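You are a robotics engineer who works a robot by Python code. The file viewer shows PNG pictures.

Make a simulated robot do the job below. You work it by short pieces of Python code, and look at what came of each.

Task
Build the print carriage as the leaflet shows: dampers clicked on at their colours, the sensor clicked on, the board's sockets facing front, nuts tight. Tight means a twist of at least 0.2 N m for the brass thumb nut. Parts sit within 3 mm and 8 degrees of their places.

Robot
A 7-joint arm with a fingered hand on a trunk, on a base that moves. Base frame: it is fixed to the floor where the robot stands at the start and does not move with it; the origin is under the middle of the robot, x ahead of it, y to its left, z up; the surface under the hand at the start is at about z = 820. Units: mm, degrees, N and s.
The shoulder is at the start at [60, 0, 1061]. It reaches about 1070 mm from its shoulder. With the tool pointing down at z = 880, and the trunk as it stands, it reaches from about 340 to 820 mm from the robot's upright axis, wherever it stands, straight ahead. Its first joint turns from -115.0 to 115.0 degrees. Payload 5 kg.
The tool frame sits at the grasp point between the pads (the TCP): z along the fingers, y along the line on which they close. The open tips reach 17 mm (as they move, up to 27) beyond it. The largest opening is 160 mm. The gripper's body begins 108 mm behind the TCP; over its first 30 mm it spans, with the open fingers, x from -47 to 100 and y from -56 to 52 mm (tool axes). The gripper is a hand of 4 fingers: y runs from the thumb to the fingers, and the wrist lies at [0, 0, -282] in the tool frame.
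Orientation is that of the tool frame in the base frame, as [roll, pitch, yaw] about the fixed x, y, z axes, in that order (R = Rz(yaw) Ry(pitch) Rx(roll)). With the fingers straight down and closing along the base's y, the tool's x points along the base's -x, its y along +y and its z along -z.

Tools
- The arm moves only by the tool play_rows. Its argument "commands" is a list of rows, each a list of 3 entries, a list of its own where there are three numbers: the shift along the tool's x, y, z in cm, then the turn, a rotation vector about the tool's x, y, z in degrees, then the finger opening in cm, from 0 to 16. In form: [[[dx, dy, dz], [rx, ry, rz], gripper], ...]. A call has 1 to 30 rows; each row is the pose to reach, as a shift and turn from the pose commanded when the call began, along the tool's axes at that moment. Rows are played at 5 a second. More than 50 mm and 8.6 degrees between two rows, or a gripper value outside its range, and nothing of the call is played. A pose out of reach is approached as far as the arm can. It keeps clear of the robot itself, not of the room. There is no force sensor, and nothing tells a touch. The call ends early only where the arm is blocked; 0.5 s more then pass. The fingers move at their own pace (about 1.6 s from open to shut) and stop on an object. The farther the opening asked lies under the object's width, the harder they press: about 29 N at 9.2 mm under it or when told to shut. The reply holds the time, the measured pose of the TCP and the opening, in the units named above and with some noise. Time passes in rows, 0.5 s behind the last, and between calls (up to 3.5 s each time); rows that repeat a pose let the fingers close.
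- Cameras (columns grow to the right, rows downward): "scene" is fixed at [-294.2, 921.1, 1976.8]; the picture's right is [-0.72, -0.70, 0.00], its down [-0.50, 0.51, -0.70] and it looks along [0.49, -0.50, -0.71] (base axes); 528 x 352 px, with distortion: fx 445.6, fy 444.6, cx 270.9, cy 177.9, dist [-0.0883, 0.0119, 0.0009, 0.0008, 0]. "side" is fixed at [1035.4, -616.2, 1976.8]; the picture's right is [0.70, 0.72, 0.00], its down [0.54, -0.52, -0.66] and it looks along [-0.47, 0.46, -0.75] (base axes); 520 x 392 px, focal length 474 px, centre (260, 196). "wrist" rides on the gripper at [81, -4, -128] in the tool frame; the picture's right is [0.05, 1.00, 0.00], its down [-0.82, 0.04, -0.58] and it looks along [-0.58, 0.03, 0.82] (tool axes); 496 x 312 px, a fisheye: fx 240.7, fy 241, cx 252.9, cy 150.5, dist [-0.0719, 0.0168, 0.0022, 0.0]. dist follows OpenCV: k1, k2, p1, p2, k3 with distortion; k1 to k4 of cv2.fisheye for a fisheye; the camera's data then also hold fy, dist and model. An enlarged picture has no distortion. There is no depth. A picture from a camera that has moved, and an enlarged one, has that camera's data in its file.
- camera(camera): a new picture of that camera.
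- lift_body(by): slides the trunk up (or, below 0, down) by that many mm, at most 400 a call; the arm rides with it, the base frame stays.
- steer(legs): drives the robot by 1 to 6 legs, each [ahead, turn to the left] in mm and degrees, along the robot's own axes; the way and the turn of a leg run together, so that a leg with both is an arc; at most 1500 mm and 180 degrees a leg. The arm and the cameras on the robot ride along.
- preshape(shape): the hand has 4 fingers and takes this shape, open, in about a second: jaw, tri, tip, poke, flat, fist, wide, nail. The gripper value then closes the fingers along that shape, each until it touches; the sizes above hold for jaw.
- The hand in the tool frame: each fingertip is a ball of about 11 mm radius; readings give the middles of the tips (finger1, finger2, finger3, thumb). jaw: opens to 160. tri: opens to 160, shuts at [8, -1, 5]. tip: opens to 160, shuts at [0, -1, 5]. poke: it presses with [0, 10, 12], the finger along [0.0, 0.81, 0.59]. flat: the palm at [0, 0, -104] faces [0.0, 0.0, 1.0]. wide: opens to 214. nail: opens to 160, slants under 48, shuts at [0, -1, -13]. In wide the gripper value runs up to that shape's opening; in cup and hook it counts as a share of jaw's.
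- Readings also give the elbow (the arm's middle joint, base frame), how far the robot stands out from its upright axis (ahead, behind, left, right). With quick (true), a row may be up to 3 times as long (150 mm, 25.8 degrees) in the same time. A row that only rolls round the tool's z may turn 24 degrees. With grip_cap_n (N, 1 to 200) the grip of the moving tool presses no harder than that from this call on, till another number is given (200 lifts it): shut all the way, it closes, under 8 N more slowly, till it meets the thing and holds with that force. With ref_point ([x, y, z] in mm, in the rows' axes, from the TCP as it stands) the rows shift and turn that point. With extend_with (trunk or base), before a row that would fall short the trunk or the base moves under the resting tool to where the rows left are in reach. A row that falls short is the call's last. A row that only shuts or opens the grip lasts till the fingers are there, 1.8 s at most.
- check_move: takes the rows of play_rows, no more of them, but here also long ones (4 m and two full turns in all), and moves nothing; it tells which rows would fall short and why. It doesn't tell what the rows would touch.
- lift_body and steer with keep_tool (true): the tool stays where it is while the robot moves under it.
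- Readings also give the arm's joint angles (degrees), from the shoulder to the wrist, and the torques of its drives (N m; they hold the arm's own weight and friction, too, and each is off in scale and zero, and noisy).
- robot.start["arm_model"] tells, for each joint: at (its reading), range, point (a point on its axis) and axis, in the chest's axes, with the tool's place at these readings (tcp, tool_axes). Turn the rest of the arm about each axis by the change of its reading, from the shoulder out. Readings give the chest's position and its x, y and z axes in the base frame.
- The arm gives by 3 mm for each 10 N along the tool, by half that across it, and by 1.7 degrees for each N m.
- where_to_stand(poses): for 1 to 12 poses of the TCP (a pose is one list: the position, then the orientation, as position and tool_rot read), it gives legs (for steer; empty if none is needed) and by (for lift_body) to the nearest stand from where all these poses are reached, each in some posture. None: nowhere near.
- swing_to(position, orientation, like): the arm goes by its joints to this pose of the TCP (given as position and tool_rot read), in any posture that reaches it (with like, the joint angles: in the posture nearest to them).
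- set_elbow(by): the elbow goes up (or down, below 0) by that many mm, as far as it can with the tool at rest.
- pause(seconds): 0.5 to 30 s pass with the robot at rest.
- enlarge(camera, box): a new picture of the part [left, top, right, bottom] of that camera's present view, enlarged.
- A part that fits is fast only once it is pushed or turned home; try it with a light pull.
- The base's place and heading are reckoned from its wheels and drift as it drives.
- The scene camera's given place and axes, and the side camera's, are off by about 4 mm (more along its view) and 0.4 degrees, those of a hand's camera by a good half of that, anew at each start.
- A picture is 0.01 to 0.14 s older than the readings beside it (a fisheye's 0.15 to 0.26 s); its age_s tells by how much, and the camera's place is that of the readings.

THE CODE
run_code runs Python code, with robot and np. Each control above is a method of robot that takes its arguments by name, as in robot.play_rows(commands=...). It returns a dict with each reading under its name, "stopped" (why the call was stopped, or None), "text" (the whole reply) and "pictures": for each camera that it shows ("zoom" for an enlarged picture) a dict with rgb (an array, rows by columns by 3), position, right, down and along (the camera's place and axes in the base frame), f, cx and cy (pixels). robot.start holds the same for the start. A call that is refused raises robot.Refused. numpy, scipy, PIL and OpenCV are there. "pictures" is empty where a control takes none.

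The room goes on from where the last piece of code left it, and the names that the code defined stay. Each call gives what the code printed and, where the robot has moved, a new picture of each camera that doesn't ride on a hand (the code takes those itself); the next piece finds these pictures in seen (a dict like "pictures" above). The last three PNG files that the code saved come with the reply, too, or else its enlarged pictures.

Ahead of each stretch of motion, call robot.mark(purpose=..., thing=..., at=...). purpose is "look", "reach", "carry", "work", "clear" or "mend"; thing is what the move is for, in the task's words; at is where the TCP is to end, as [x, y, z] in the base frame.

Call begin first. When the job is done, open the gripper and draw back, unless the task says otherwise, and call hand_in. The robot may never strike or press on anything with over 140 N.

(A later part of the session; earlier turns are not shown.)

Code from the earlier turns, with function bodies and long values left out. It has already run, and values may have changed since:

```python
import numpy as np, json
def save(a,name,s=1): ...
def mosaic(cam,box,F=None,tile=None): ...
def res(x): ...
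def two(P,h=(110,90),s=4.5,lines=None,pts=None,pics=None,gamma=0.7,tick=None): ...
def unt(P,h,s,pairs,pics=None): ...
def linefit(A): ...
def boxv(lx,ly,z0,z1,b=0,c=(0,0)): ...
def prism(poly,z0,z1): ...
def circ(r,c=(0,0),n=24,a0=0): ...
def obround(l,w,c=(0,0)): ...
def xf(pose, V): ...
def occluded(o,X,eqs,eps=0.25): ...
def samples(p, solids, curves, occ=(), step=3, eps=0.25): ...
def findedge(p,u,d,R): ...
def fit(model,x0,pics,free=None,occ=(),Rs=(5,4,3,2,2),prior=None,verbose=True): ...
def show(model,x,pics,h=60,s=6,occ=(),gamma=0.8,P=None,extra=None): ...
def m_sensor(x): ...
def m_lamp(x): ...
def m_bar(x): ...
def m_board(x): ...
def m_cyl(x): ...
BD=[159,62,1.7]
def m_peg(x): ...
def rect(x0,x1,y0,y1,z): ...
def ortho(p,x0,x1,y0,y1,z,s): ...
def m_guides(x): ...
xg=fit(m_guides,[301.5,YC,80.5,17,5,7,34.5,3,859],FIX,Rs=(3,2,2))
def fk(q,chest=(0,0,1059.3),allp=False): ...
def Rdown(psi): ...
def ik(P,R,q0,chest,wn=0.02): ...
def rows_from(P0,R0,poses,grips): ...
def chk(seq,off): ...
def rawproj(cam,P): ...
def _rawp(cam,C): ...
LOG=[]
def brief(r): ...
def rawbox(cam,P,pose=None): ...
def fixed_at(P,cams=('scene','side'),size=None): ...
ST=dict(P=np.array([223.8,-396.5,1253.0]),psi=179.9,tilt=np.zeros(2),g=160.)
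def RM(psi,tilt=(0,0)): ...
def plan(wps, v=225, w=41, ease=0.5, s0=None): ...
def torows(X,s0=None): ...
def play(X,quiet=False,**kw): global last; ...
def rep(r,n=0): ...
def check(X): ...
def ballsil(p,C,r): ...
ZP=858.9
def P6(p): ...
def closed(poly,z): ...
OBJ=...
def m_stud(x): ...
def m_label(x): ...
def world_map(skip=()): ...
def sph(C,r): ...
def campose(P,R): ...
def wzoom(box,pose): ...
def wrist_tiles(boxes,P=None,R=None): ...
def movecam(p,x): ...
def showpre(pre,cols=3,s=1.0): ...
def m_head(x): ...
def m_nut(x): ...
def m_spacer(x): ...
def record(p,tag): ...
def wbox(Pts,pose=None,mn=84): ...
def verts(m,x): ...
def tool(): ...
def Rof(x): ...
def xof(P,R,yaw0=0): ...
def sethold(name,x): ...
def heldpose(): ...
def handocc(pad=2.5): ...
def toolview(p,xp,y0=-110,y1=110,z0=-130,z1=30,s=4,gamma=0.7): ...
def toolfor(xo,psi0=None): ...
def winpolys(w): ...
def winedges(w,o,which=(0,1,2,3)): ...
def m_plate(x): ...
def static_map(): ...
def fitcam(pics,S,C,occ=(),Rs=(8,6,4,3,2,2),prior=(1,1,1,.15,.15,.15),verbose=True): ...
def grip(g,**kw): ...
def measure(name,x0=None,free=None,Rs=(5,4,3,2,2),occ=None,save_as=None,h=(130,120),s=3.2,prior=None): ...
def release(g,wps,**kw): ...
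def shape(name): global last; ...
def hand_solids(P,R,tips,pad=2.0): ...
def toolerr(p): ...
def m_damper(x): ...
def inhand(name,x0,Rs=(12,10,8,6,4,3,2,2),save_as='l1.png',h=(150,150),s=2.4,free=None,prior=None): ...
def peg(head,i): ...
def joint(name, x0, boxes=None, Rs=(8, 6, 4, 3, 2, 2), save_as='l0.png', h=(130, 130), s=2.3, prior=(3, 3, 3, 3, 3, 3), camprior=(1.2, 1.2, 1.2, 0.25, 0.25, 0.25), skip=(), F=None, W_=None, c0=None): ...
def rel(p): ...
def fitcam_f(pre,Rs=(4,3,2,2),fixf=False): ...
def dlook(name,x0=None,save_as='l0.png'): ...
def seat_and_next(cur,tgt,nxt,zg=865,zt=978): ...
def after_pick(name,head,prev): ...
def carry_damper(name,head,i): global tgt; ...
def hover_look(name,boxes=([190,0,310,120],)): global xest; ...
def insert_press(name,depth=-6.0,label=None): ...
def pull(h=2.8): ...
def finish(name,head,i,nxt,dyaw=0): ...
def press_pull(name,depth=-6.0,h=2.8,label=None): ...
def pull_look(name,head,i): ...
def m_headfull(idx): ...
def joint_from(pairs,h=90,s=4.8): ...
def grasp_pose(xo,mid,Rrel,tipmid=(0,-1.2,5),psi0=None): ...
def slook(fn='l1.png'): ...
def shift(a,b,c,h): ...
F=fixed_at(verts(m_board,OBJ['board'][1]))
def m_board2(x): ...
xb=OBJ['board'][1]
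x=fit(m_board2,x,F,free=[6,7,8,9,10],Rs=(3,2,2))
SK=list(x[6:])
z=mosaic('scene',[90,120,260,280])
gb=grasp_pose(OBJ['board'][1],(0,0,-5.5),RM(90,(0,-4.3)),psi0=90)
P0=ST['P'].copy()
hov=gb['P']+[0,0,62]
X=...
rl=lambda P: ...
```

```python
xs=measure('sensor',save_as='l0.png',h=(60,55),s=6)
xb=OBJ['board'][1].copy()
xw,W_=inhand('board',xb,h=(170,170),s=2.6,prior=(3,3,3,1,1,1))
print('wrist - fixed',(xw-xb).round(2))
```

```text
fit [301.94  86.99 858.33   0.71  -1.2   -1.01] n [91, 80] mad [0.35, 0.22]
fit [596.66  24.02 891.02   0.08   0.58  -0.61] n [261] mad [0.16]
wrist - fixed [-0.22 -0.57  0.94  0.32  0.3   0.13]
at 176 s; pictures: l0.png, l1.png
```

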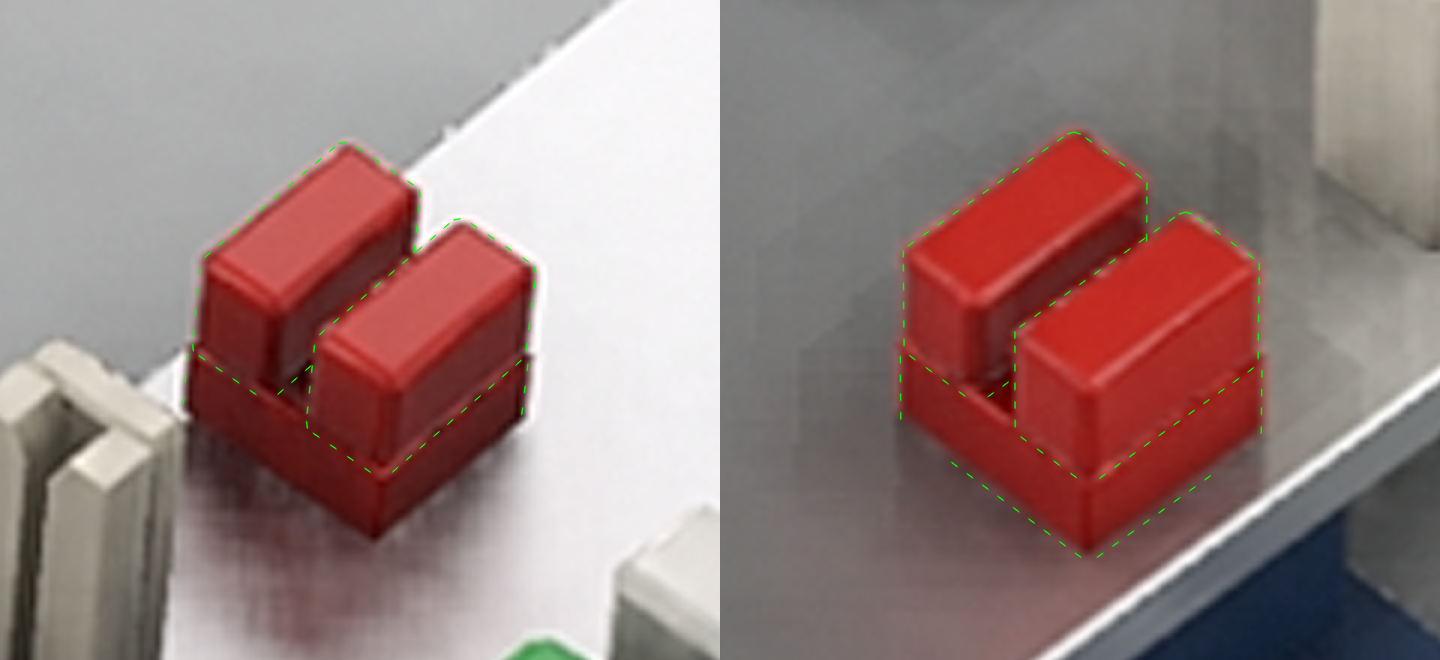

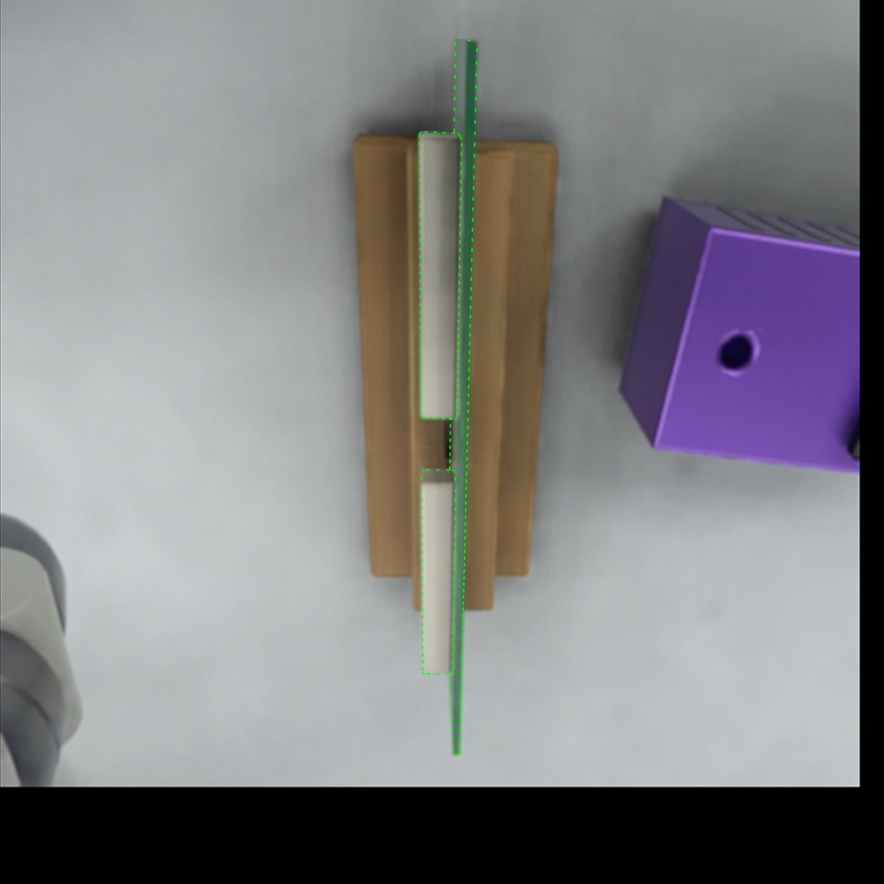

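```python
xg_=xb+[-0.2,-0.5,0,0.2,0,0]
gb=grasp_pose(xg_,(0,0,-5.5),RM(90,(0,-4.3)),psi0=90)
X=plan([dict(P=gb['P']+[0,0,20],g=36,r=8),dict(gb,g=14,v=60)],ease=0.3)
print(X.round(1))
robot.mark(purpose='reach',thing='board',at=rl(gb['P']))
if check(X): play(X)
```

```text
[[597.7  24.6 949.7  89.7   0.3  -5.  154.3]
 [597.7  24.5 944.2  89.7   0.3  -5.  138.1]
 [597.6  24.4 938.1  89.7   0.3  -5.  120. ]
 [597.6  24.4 932.   89.7   0.3  -5.  102. ]
 [597.6  24.3 925.9  89.7   0.3  -5.   83.9]
 [597.6  24.2 919.8  89.7   0.3  -5.   65.8]
 [597.5  24.1 913.3  89.8   0.3  -5.   47.8]
 [597.5  24.1 903.7  89.8   0.3  -5.   29.7]
 [597.5  24.1 893.3  89.9   0.3  -5.   18. ]
 [597.5  24.1 889.7  90.    0.3  -5.   14. ]]
10 every row is in reach
rows 10 t 178.6 cmd [597.5  24.1 889.7] psi 90.0 g 14.0 | read-cmd [-0.8  1.4 -0.3] rot [0.12 0.24 0.04] grip 26.3
  tips [[29.8, 19.1, 6.7], [-0.3, 19.7, 7.9], [-29.3, 19.5, 6.2], [0.6, -31.7, 5.2]] 
  q [20.2, 50.9, 34.6, 83.4, -50.1, 59.8, 7.7] tau [0.34, -30.33, 5.78, -8.95, -0.01, -0.27, -0.08] cz 1145.3
at 179 s; pictures: scene, side
```

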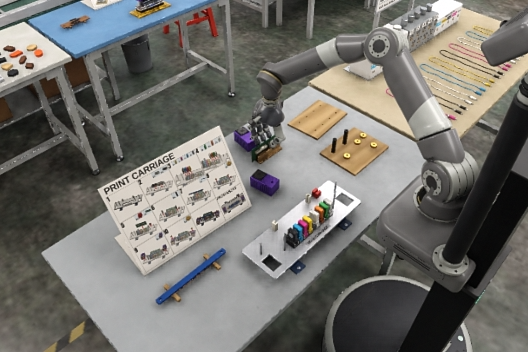

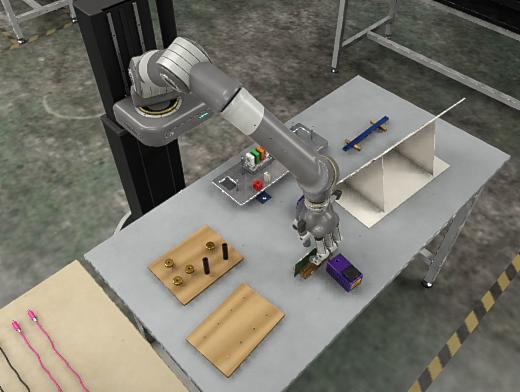

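```python
xw,W_=inhand('board',xb,h=(170,170),s=2.6,prior=(3,3,3,1,1,1),Rs=(6,4,3,2,2))
print('wrist - fixed',(xw-xb).round(2))
F=fixed_at(verts(m_board,xb))
xf_=fit(m_board2,xb,F,occ=handocc(),Rs=(3,2,2))
save(show(m_board2,xb,F,(110,100),3.6,occ=handocc()),'l2.png')
```

```text
fit [595.98  23.25 890.84  -0.34   0.33  -5.03] n [236] mad [0.23]
wrist - fixed [-0.9  -1.33  0.76 -0.1   0.05 -4.3 ]
fit [596.99  24.65 890.11  -0.27   0.14  -0.44] n [159, 136] mad [0.27, 0.12]
at 179 s; pictures: l1.png, l2.png
```

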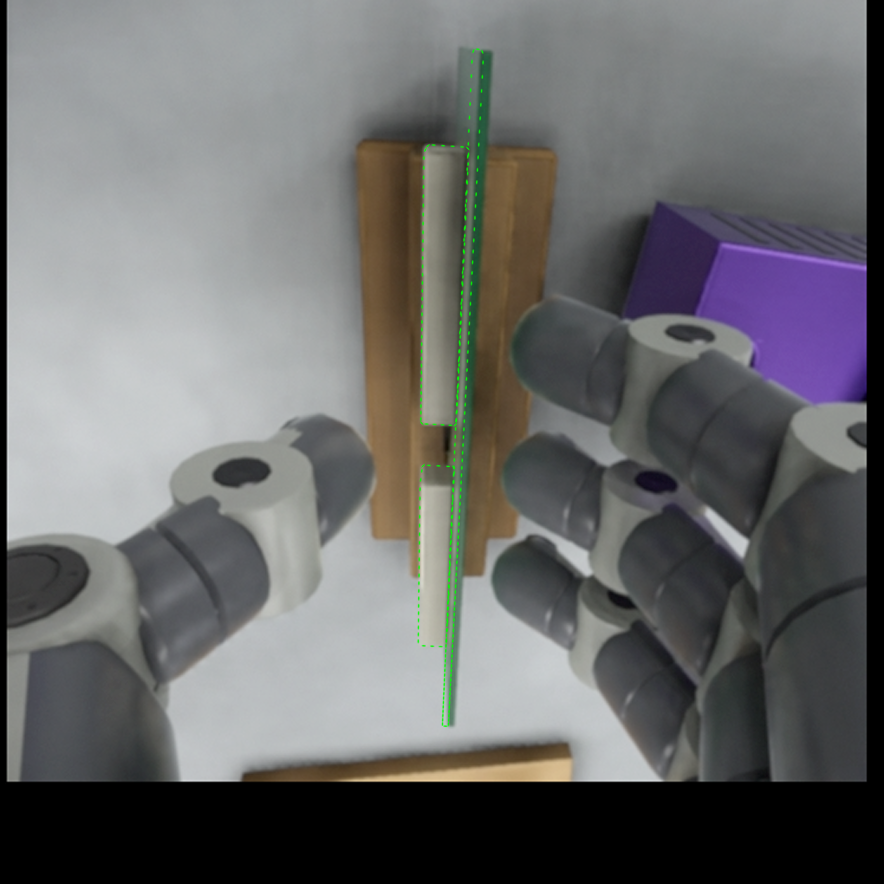

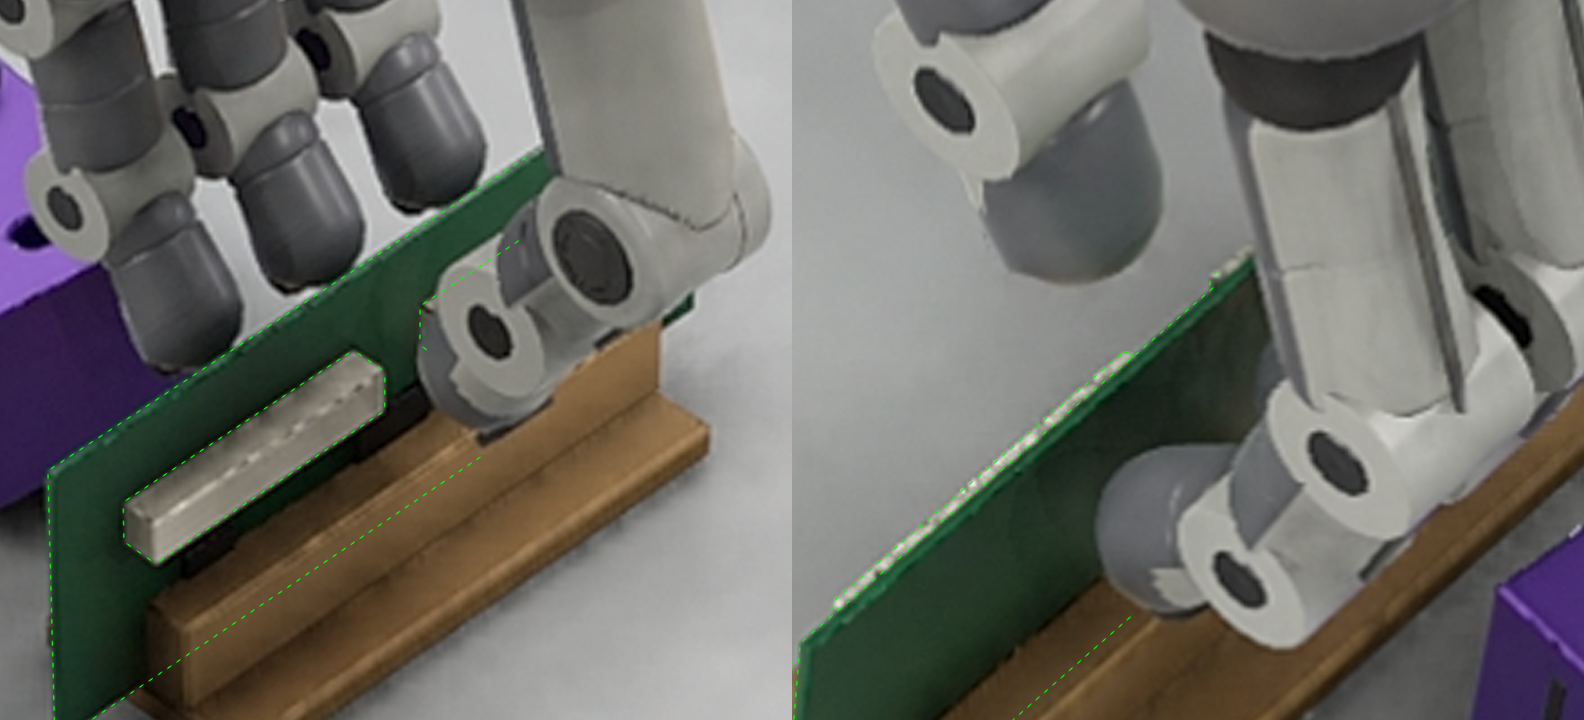

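```python
r=robot.camera(camera='wrist');print(r['text']);save(r['pictures']['wrist']['rgb'],'l0.png',2.5)
print(last['text'])
```

```text
taken
clock: 178.6
position: [596.7, 25.5, 889.4]
tool_rot: [175.2, -0.4, 90.0]
grip_width: 26.3
shape: jaw
fingertips: [[29.8, 19.1, 6.7], [-0.3, 19.7, 7.9], [-29.3, 19.5, 6.2], [0.6, -31.7, 5.2]]
joint angles: [20.2, 50.9, 34.6, 83.4, -50.1, 59.8, 7.7]
joint torques: [0.34, -30.33, 5.78, -8.95, -0.01, -0.27, -0.08]
elbow: [249.2, -90.1, 1365.8]
joints allow a turn about the tool's z of: [250.0, -180.0]
trunk travel left (down, up): [-755.0, 235.0]
robot x, y, heading: [-122.5, -1.1, -0.3]
stands out: [784.0, 302.0, 345.0, 345.0]
chest position: [-120.8, -0.2, 1145.3]
chest axes: [[1.0, -0.0015, -0.0001], [0.0015, 1.0, -0.0001], [0.0001, 0.0001, 1.0]]
at 179 s; pictures: l0.png
```

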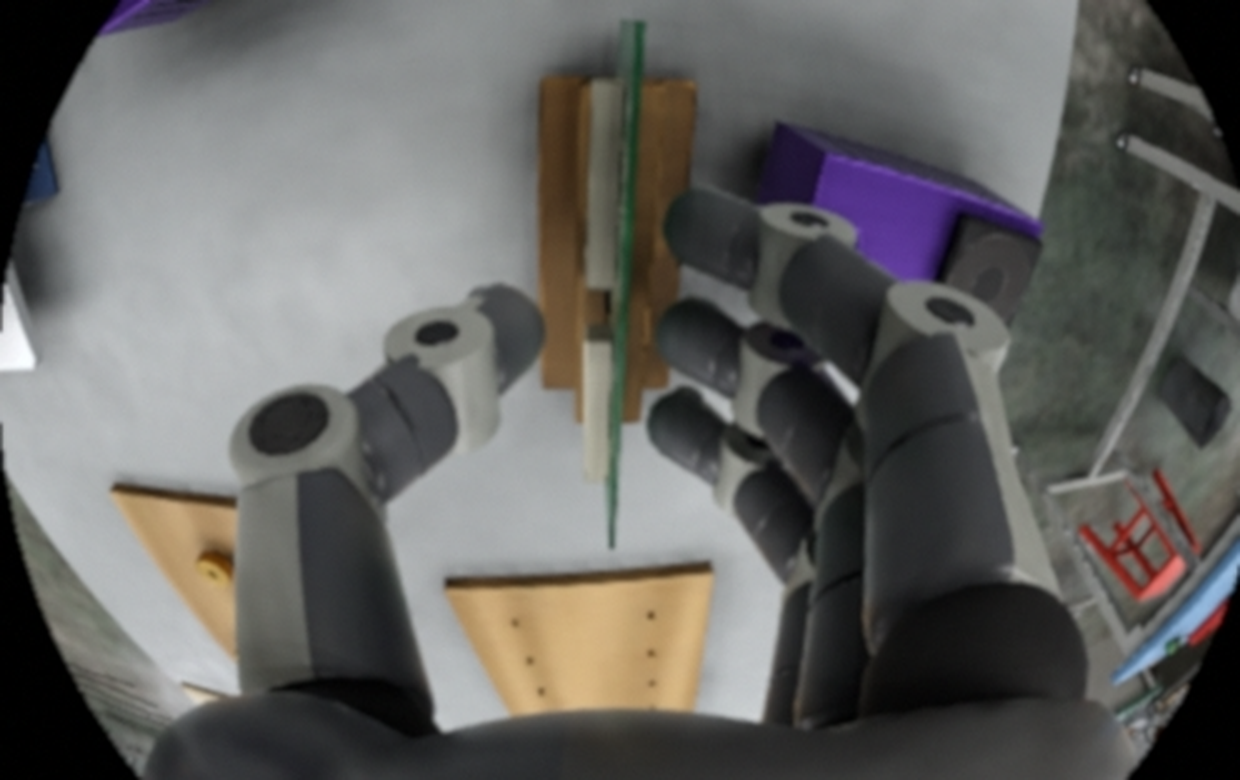

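```python
print({k:v for k,v in r['pictures']['wrist'].items() if k!='rgb'})
W_=wrist_tiles([[150,60,330,240]])
save(toolview(W_[0],0,-70,70,-60,30,6),'l0.png')
P,R=tool();tips=np.array(last['fingertips'])
Pw=P+tips@R.T;print(Pw.round(1))
F=fixed_at(Pw)
L=[ballsil(p,c,rr_) for p in F[:0] for c,rr_ in zip(Pw,[10.5]*3+[12.5])]
save(two(Pw[3],(70,60),6,pts=Pw,pics=F),'l1.png')
for s,l in LOG[-60:]:
    if abs(s['g']-l['grip_width'])>3 and s['g']>25: print(l['clock'],s['g'],l['grip_width'],l['shape'],l['fingertips'][1],l['fingertips'][3])
```

```text
{'position': array([ 580.2,  106.3, 1018.1]), 'right': array([0.995 , 0.0532, 0.0844]), 'down': array([-0.0048, -0.8194,  0.5732]), 'along': array([ 0.0996, -0.5709, -0.815 ]), 'f': 240.7, 'cx': 252.9, 'cy': 150.5, 'fy': 241.0, 'dist': array([-0.0719,  0.0168,  0.0022,  0.    ]), 'model': 'fisheye', 'age_s': 0.167}
[[617.1  53.9 884.8]
 [617.8  23.8 883.5]
 [617.5  -5.2 885.1]
 [566.4  24.7 881.7]]
22.7 37.0 42.4 jaw [0.2, 31.1, 6.3] [0.6, -31.9, 2.7]
28.6 37.0 41.5 jaw [0.2, 31.1, 6.3] [0.2, -32.7, 4.0]
29.8 37.0 41.5 jaw [0.2, 31.1, 6.3] [0.2, -32.7, 4.0]
at 179 s; pictures: l0.png, l1.png
```

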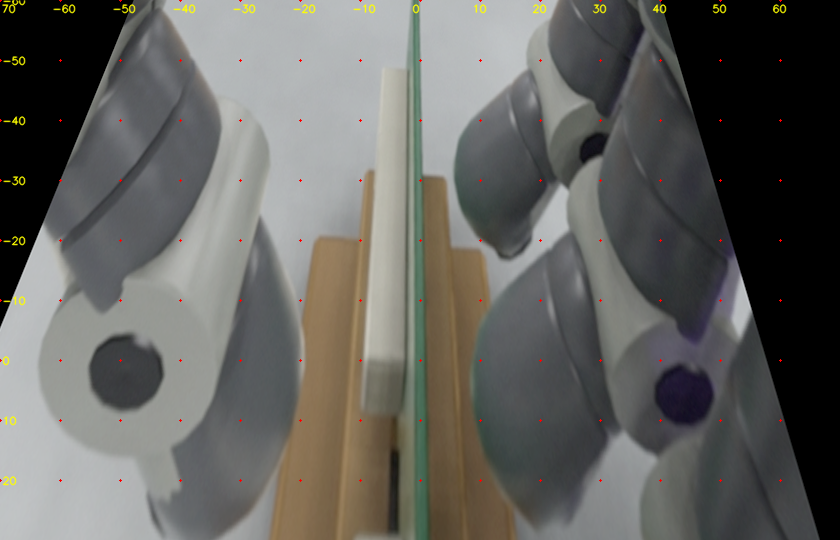

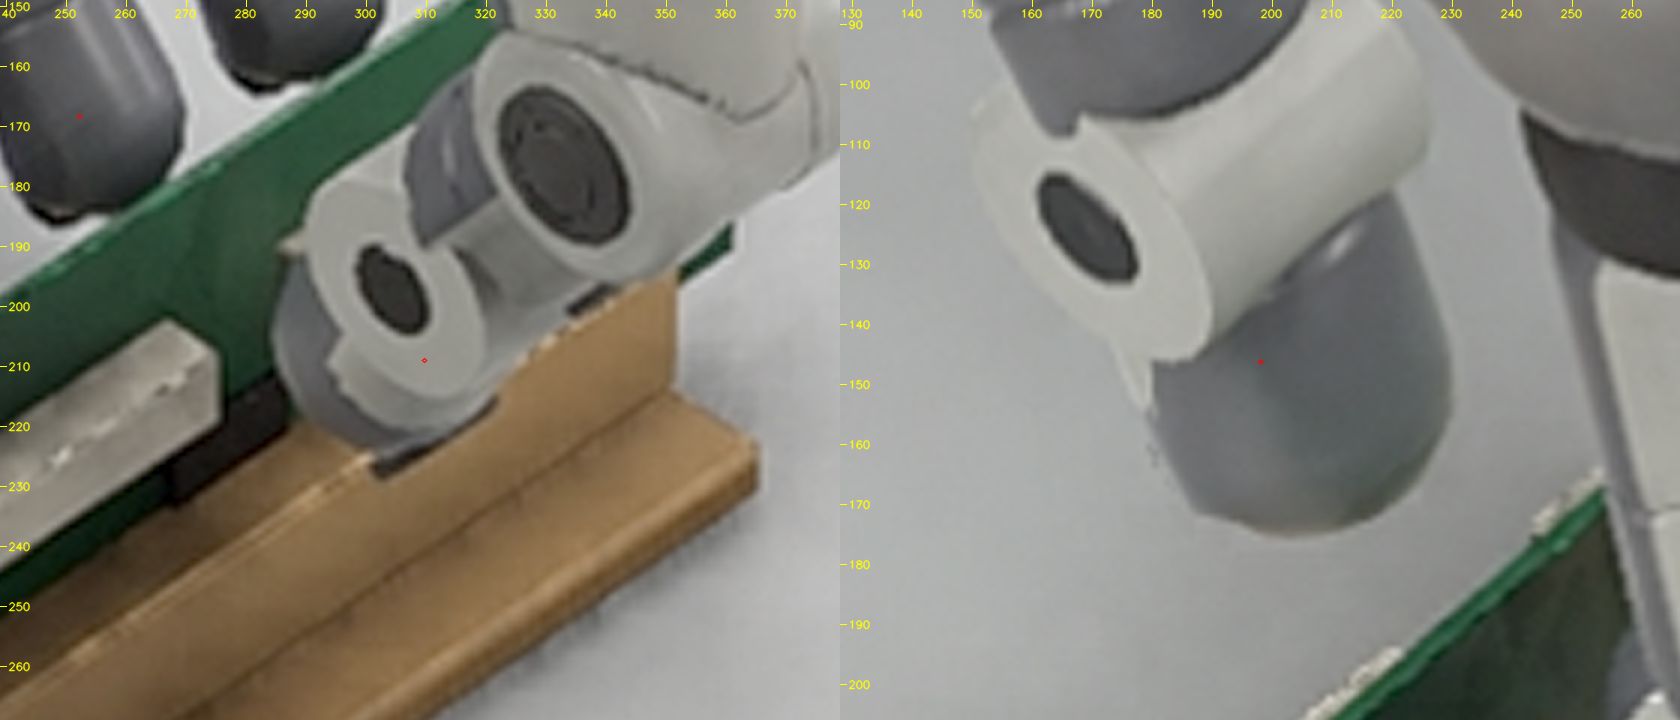

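```python
grip(6)
W_=wrist_tiles([[150,60,330,240]])
save(toolview(W_[0],0,-70,70,-60,30,6),'l0.png')
```

```text
rows 1 t 179.9 cmd [597.5  24.1 889.7] psi 90.0 g 6.0 | read-cmd [-0.8  1.4 -0.2] rot [0.12 0.24 0.04] grip 7.2
  tips [[29.3, 10.7, 5.1], [-0.4, 10.7, 3.9], [-30.5, 9.7, 4.9], [0.8, -12.1, 1.8]] 
  q [20.2, 50.9, 34.6, 83.4, -50.1, 59.8, 7.7] tau [-0.08, -29.75, 5.76, -9.36, -0.06, -0.32, -0.08] cz 1145.3
at 180 s; pictures: scene, side, l0.png
```

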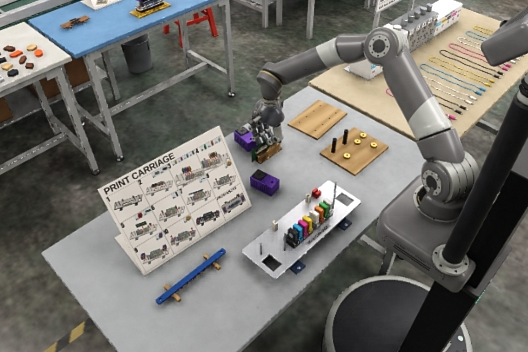

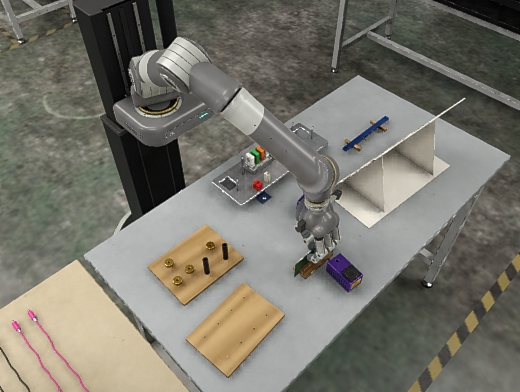

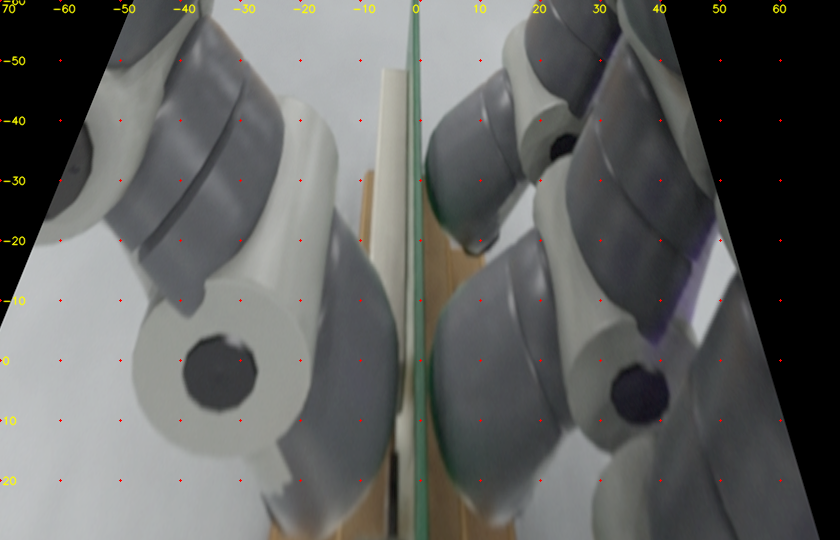

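```python
grip(0)
```

```text
rows 1 t 181.0 cmd [597.5  24.1 889.7] psi 90.0 g 0.0 | read-cmd [-0.7  1.4 -0.3] rot [0.12 0.24 0.04] grip 4.3
  tips [[29.2, 9.9, 5.1], [-0.1, 10.4, 5.1], [-29.4, 8.6, 5.1], [-0.3, -10.4, 2.1]] 
  q [20.2, 50.9, 34.6, 83.4, -50.1, 59.8, 7.7] tau [-0.03, -30.42, 5.91, -8.77, -0.05, -0.26, -0.09] cz 1145.3
at 181 s; pictures: scene, side
```

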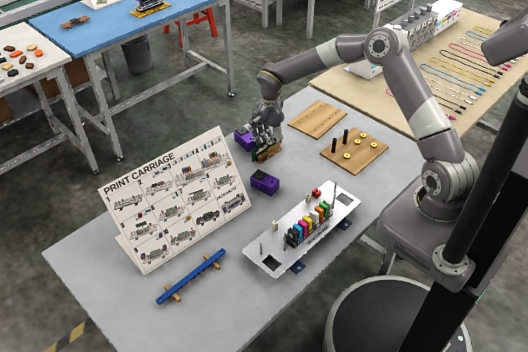

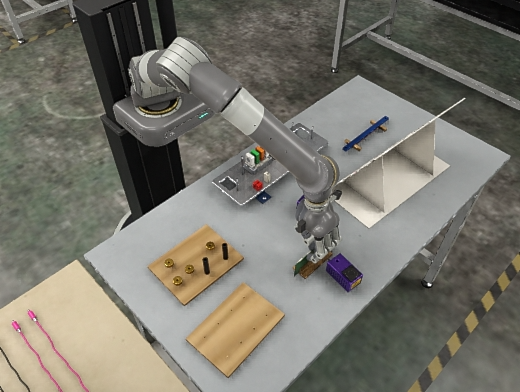

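```python
r=robot.camera(camera='wrist');print(r['clock'],r['fingertips'],r['grip_width'])
W_=wrist_tiles([[150,60,330,240]])
save(toolview(W_[0],0,-70,70,-60,30,6),'l0.png')
F=fixed_at(verts(m_board,xb))
xf_=fit(m_board2,xb,F,occ=handocc(),Rs=(6,4,3,2,2));print((xf_-xb).round(2))
save(show(m_board2,xf_,F,(180,160),2.3,occ=handocc()),'l2.png')
xw,W_=inhand('board',xf_,h=(170,170),s=2.6,prior=(3,3,3,1,1,1),Rs=(4,3,2,2))
print('wrist - fixed',(xw-xf_).round(2))
```

```text
Traceback (most recent call last):
  File "code136", line 1, in <module>
    r=robot.camera(camera='wrist');print(r['clock'],r['fingertips'],r['grip_width'])
                                         ~^^^^^^^^^
KeyError: 'clock'
at 181 s; pictures: none, as the robot has not moved
```

```python
W_=wrist_tiles([[150,60,330,240]])
save(toolview(W_[0],0,-70,70,-60,30,6),'l0.png')
F=fixed_at(verts(m_board,xb))
xf_=fit(m_board2,xb,F,occ=handocc(),Rs=(6,4,3,2,2));print((xf_-xb).round(2))
save(show(m_board2,xf_,F,(180,160),2.3,occ=handocc()),'l2.png')
xw,W_=inhand('board',xf_,h=(170,170),s=2.6,prior=(3,3,3,1,1,1),Rs=(4,3,2,2))
print('wrist - fixed',(xw-xf_).round(2))
```

```text
fit [598.77  23.57 889.71  -0.74  -2.24  -0.6 ] n [179, 125] mad [0.42, 0.65]
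[ 1.89 -1.02 -0.37 -0.5  -2.52  0.14]
fit [597.89  23.45 891.81  -0.31   0.45   1.44] n [190] mad [0.17]
wrist - fixed [-0.88 -0.12  2.11  0.43  2.69  2.04]
at 181 s; pictures: l0.png, l2.png, l1.png
```

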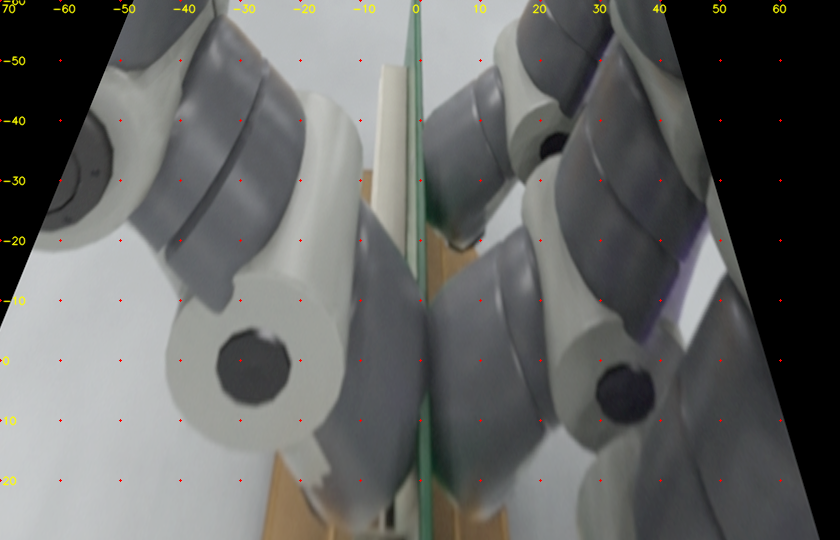

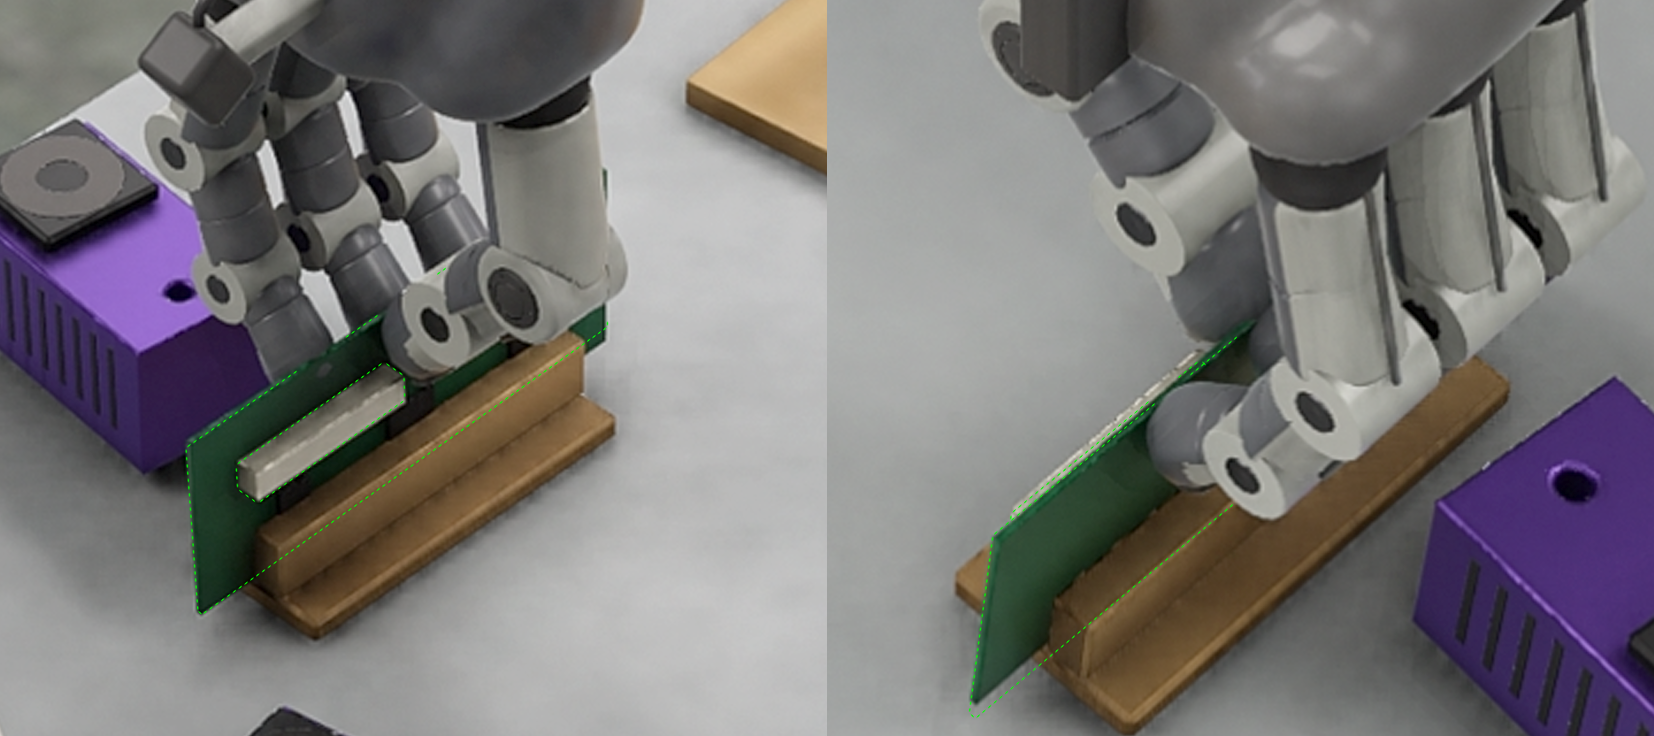

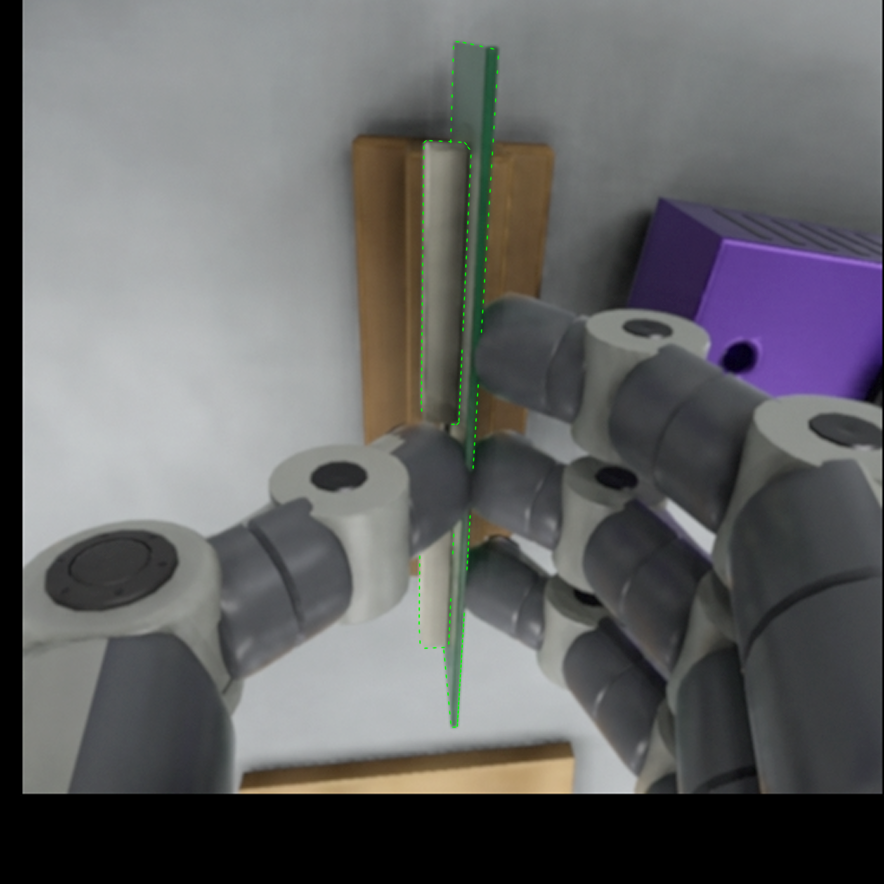

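```python
xf_=fit(m_board2,xw+[0.3,0.8,-0.8,0,0,0],F,occ=handocc(),Rs=(3,2,2));print((xf_-xb).round(2))
xh=xw.copy();xh[2]=xf_[2];xh[5]+=1.2
sethold('board',xh)
print(xg)
tgt=P6([301.4,209.5,ZP+62,0])
gh=toolfor(tgt+[0,0,34.7+7,0,0,0]);print(gh)
P0=ST['P'].copy()
X=plan([dict(P=P0+[0,0,28],tilt=ST['tilt']+[0,-1.5],v=70),dict(P=P0+[0,0,95],r=40),dict(P=gh['P']+[25,-15,26],psi=gh['psi'],tilt=gh['tilt'],r=45),dict(gh,v=120)],v=200)
print(X.round(1))
robot.mark(purpose='carry',thing='board',at=rl(toolfor(tgt)['P']))
if check(X): play(X)
```

```text
fit [597.48  24.63 890.76  -0.33   0.41   1.49] n [141, 126] mad [0.22, 0.09]
[ 0.6   0.04  0.68 -0.09  0.13  2.23]
[301.37073636 209.53513075  80.87311785  15.97245697   4.99013511   7.22145265  34.74639849   2.82017278 858.88280872]
{'P': array([301.06628404, 210.13224481, 961.48326025]), 'psi': np.float64(90.28294092320158), 'tilt': array([-0.13181284, -7.6780019 ])}
[[597.5  24.1 892.2  90.    0.3  -5.2   0. ]
 [597.5  24.1 899.8  90.    0.3  -5.6   0. ]
 [597.5  24.1 912.2  90.    0.3  -6.2   0. ]
 [597.5  24.1 940.3  90.    0.3  -6.5   0. ]
 [588.3  29.9 975.6  90.    0.3  -6.6   0. ]
 [557.9  49.  985.1  90.    0.2  -6.7   0. ]
 [525.6  69.4 985.4  90.    0.2  -6.8   0. ]
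 [493.4  89.7 985.7  90.1   0.1  -7.    0. ]
 [461.1 110.1 986.1  90.1   0.1  -7.1   0. ]
 [428.8 130.4 986.4  90.2   0.   -7.2   0. ]
 [396.5 150.7 986.8  90.2  -0.   -7.4   0. ]
 [364.3 171.1 987.1  90.2  -0.1  -7.5   0. ]
 [335.  189.4 982.9  90.3  -0.1  -7.6   0. ]
 [314.  202.3 972.5  90.3  -0.1  -7.7   0. ]
 [303.9 208.4 964.3  90.3  -0.1  -7.7   0. ]
 [301.1 210.1 961.5  90.3  -0.1  -7.7   0. ]]
16 every row is in reach
rows 16 t 184.5 cmd [301.1 210.1 961.5] psi 90.3 g 0.0 | read-cmd [-1.8  0.4  1.2] rot [ 0.07  0.08 -0.17] grip 4.6
  tips [[29.2, 9.9, 5.1], [-0.1, 10.4, 5.1], [-29.4, 8.6, 5.1], [-0.3, -10.4, 2.1]] 
  q [12.1, 14.5, 48.9, 130.6, -37.3, 42.3, 45.1] tau [0.79, -12.74, 1.96, -9.02, -0.07, -0.31, -0.17] cz 1145.8
at 184 s; pictures: scene, side
```

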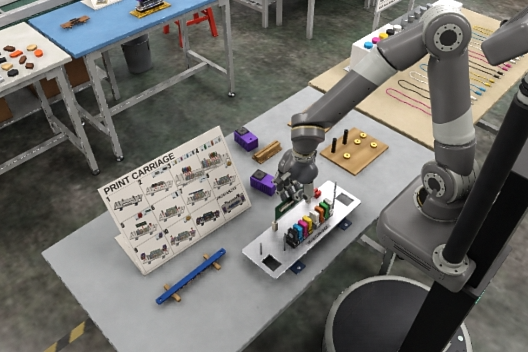

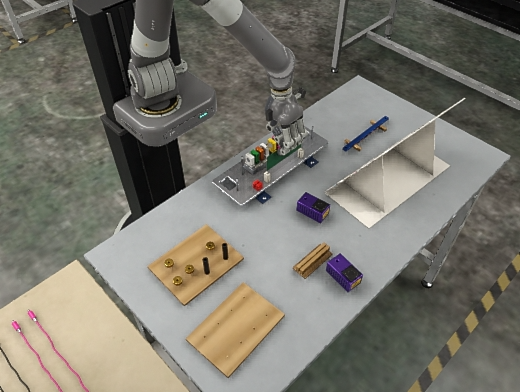

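```python
x0=heldpose();print(x0.round(2))
occ=handocc()+world_map(skip=['board'])[0]
xw,W_=inhand('board',x0,h=(200,200),s=2.3,prior=(3,3,3,1,1,3),Rs=(10,8,6,4,3,2,2))
F=fixed_at(np.vstack([verts(m_board,x0),verts(m_board,tgt)]))
xF=fit(m_board2,xw+[-1.5,0,0,0,0,0],F,occ=occ,Rs=(5,4,3,2,2),prior=(3,3,3,1,1,2))
save(show(m_board2,xF,F,(170,170),2.5,occ=occ),'l2.png')
for x in(xw,xF): print(xf(x,[[0,79.5,-62],[0,-79.5,-62]]).round(2))
```

```text
[301.4 209.5 962.6   0.    0.    0. ]
fit [301.63 209.85 963.35   0.05  -0.26   0.39] n [194] mad [0.23]
fit [299.94 209.78 965.26  -0.18  -0.24   0.29] n [210, 150] mad [0.2, 0.13]
[[301.15 289.07 901.  ]
 [301.29 130.07 901.71]]
[[299.87 289.02 902.93]
 [299.38 130.03 903.6 ]]
at 184 s; pictures: l1.png, l2.png
```

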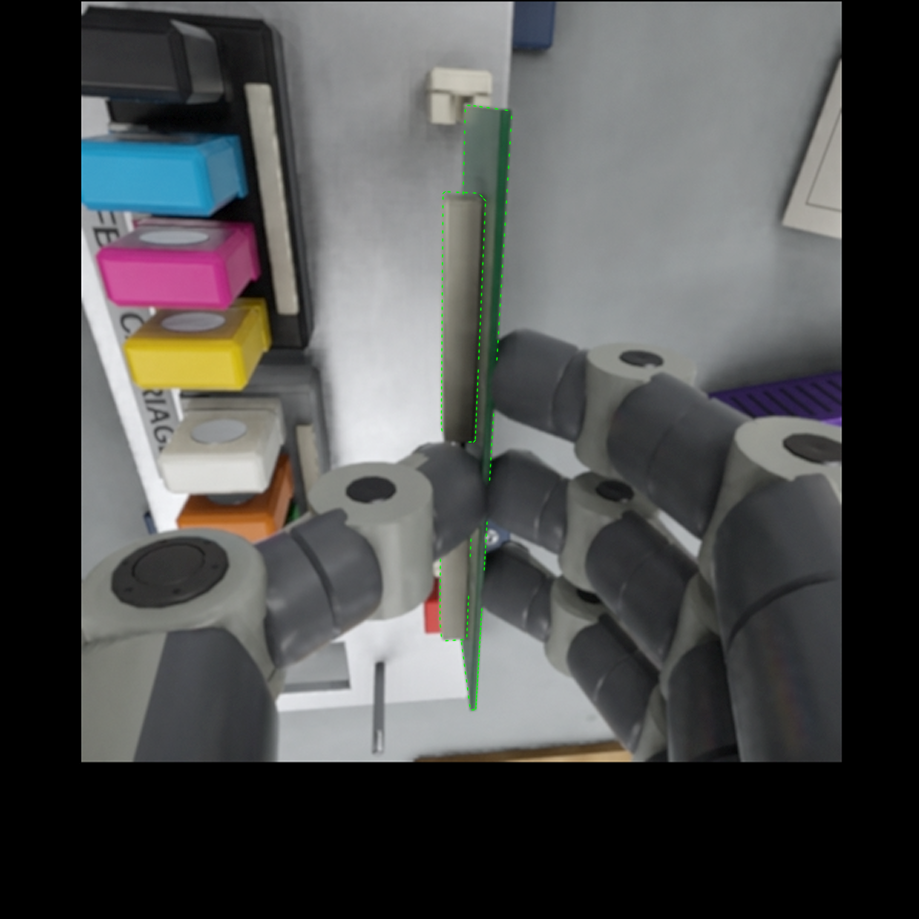

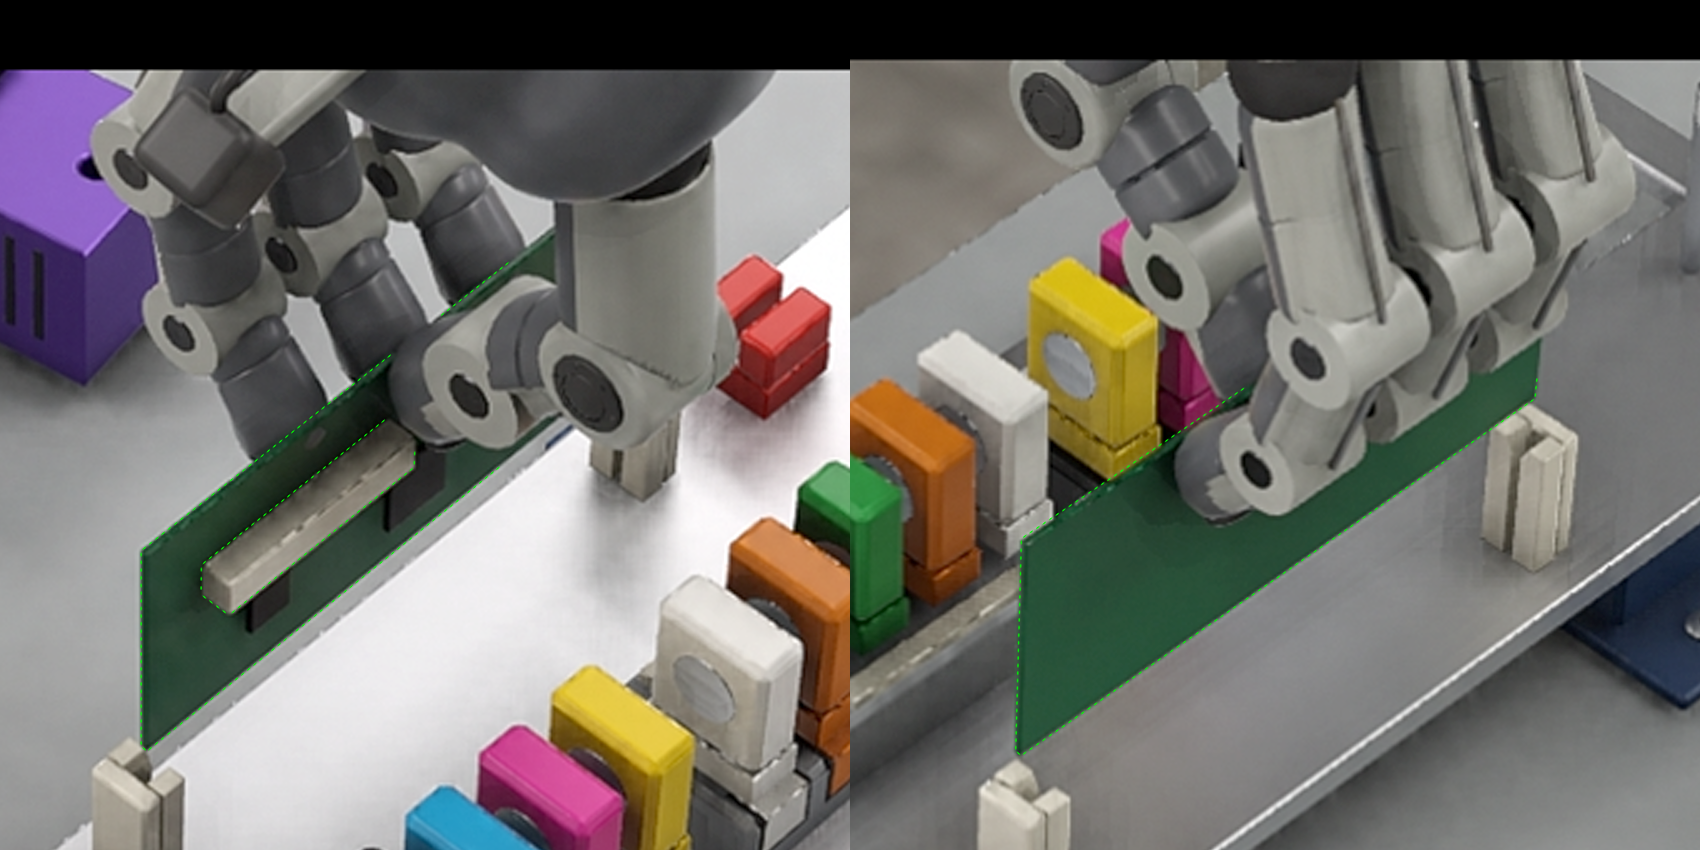

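```python
sethold('board',xF)
X=plan([dict(toolfor(tgt+[0,0,37.5,0,0,0]),v=18,r=1.5),dict(toolfor(tgt+[0,0,28,0,0,0]),v=22,r=1),dict(toolfor(tgt+[0,0,5,0,0,0]),v=45,r=1),dict(toolfor(tgt+[0,0,-0.6,0,0,0]),v=20)],ease=0.25)
print(X.round(1))
if check(X): play(X)
```

```text
[[301.3 210.1 960.3  90.3  -0.1  -7.7   0. ]
 [302.  210.  957.2  90.4   0.   -7.9   0. ]
 [302.5 209.9 953.7  90.4   0.1  -8.    0. ]
 [302.5 209.9 949.7  90.4   0.1  -8.    0. ]
 [302.5 209.9 945.5  90.4   0.1  -8.    0. ]
 [302.5 209.9 937.5  90.4   0.1  -8.    0. ]
 [302.5 209.9 929.2  90.4   0.1  -8.    0. ]
 [302.5 209.9 921.4  90.4   0.1  -8.    0. ]
 [302.5 209.9 917.9  90.4   0.1  -8.    0. ]
 [302.5 209.9 916.5  90.4   0.1  -8.    0. ]]
10 every row is in reach
rows 10 t 186.6 cmd [302.5 209.9 916.5] psi 90.4 g 0.0 | read-cmd [-1.   0.9  1.9] rot [0.13 0.07 0.05] grip 4.6
  tips [[29.2, 9.9, 5.1], [-0.1, 10.4, 5.1], [-29.4, 8.6, 5.1], [-0.3, -10.4, 2.1]] 
  q [7.1, 20.8, 43.7, 132.1, -46.6, 36.0, 56.1] tau [0.62, -14.84, 2.5, -7.0, -0.13, -0.4, -0.13] cz 1145.8
at 187 s; pictures: scene, side
```

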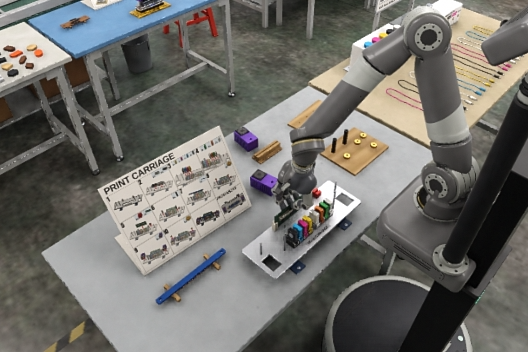

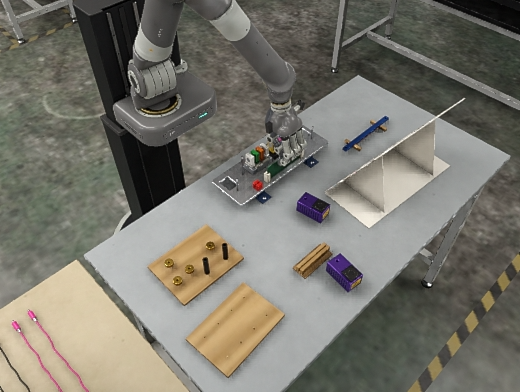

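```python
occ=handocc()+world_map(skip=['board'])[0]
F=fixed_at(verts(m_board,tgt))
xF=fit(m_board2,tgt,F,occ=occ,Rs=(5,4,3,2,2),prior=(3,3,3,1,1,2));print((xF-tgt).round(2))
save(show(m_board2,xF,F,(170,170),2.5,occ=occ),'l2.png')
xw,W_=inhand('board',heldpose(),h=(200,200),s=2.3,prior=(3,3,3,1,1,3),Rs=(6,4,3,2,2))
```

```text
fit [302.56 209.77 920.45   0.03   0.11   2.04] n [135, 46] mad [0.18, 0.08]
[ 1.16  0.27 -0.45  0.03  0.11  2.04]
fit [302.72 209.47 920.6    0.19   1.46  -0.38] n [198] mad [0.23]
at 187 s; pictures: l2.png, l1.png
```

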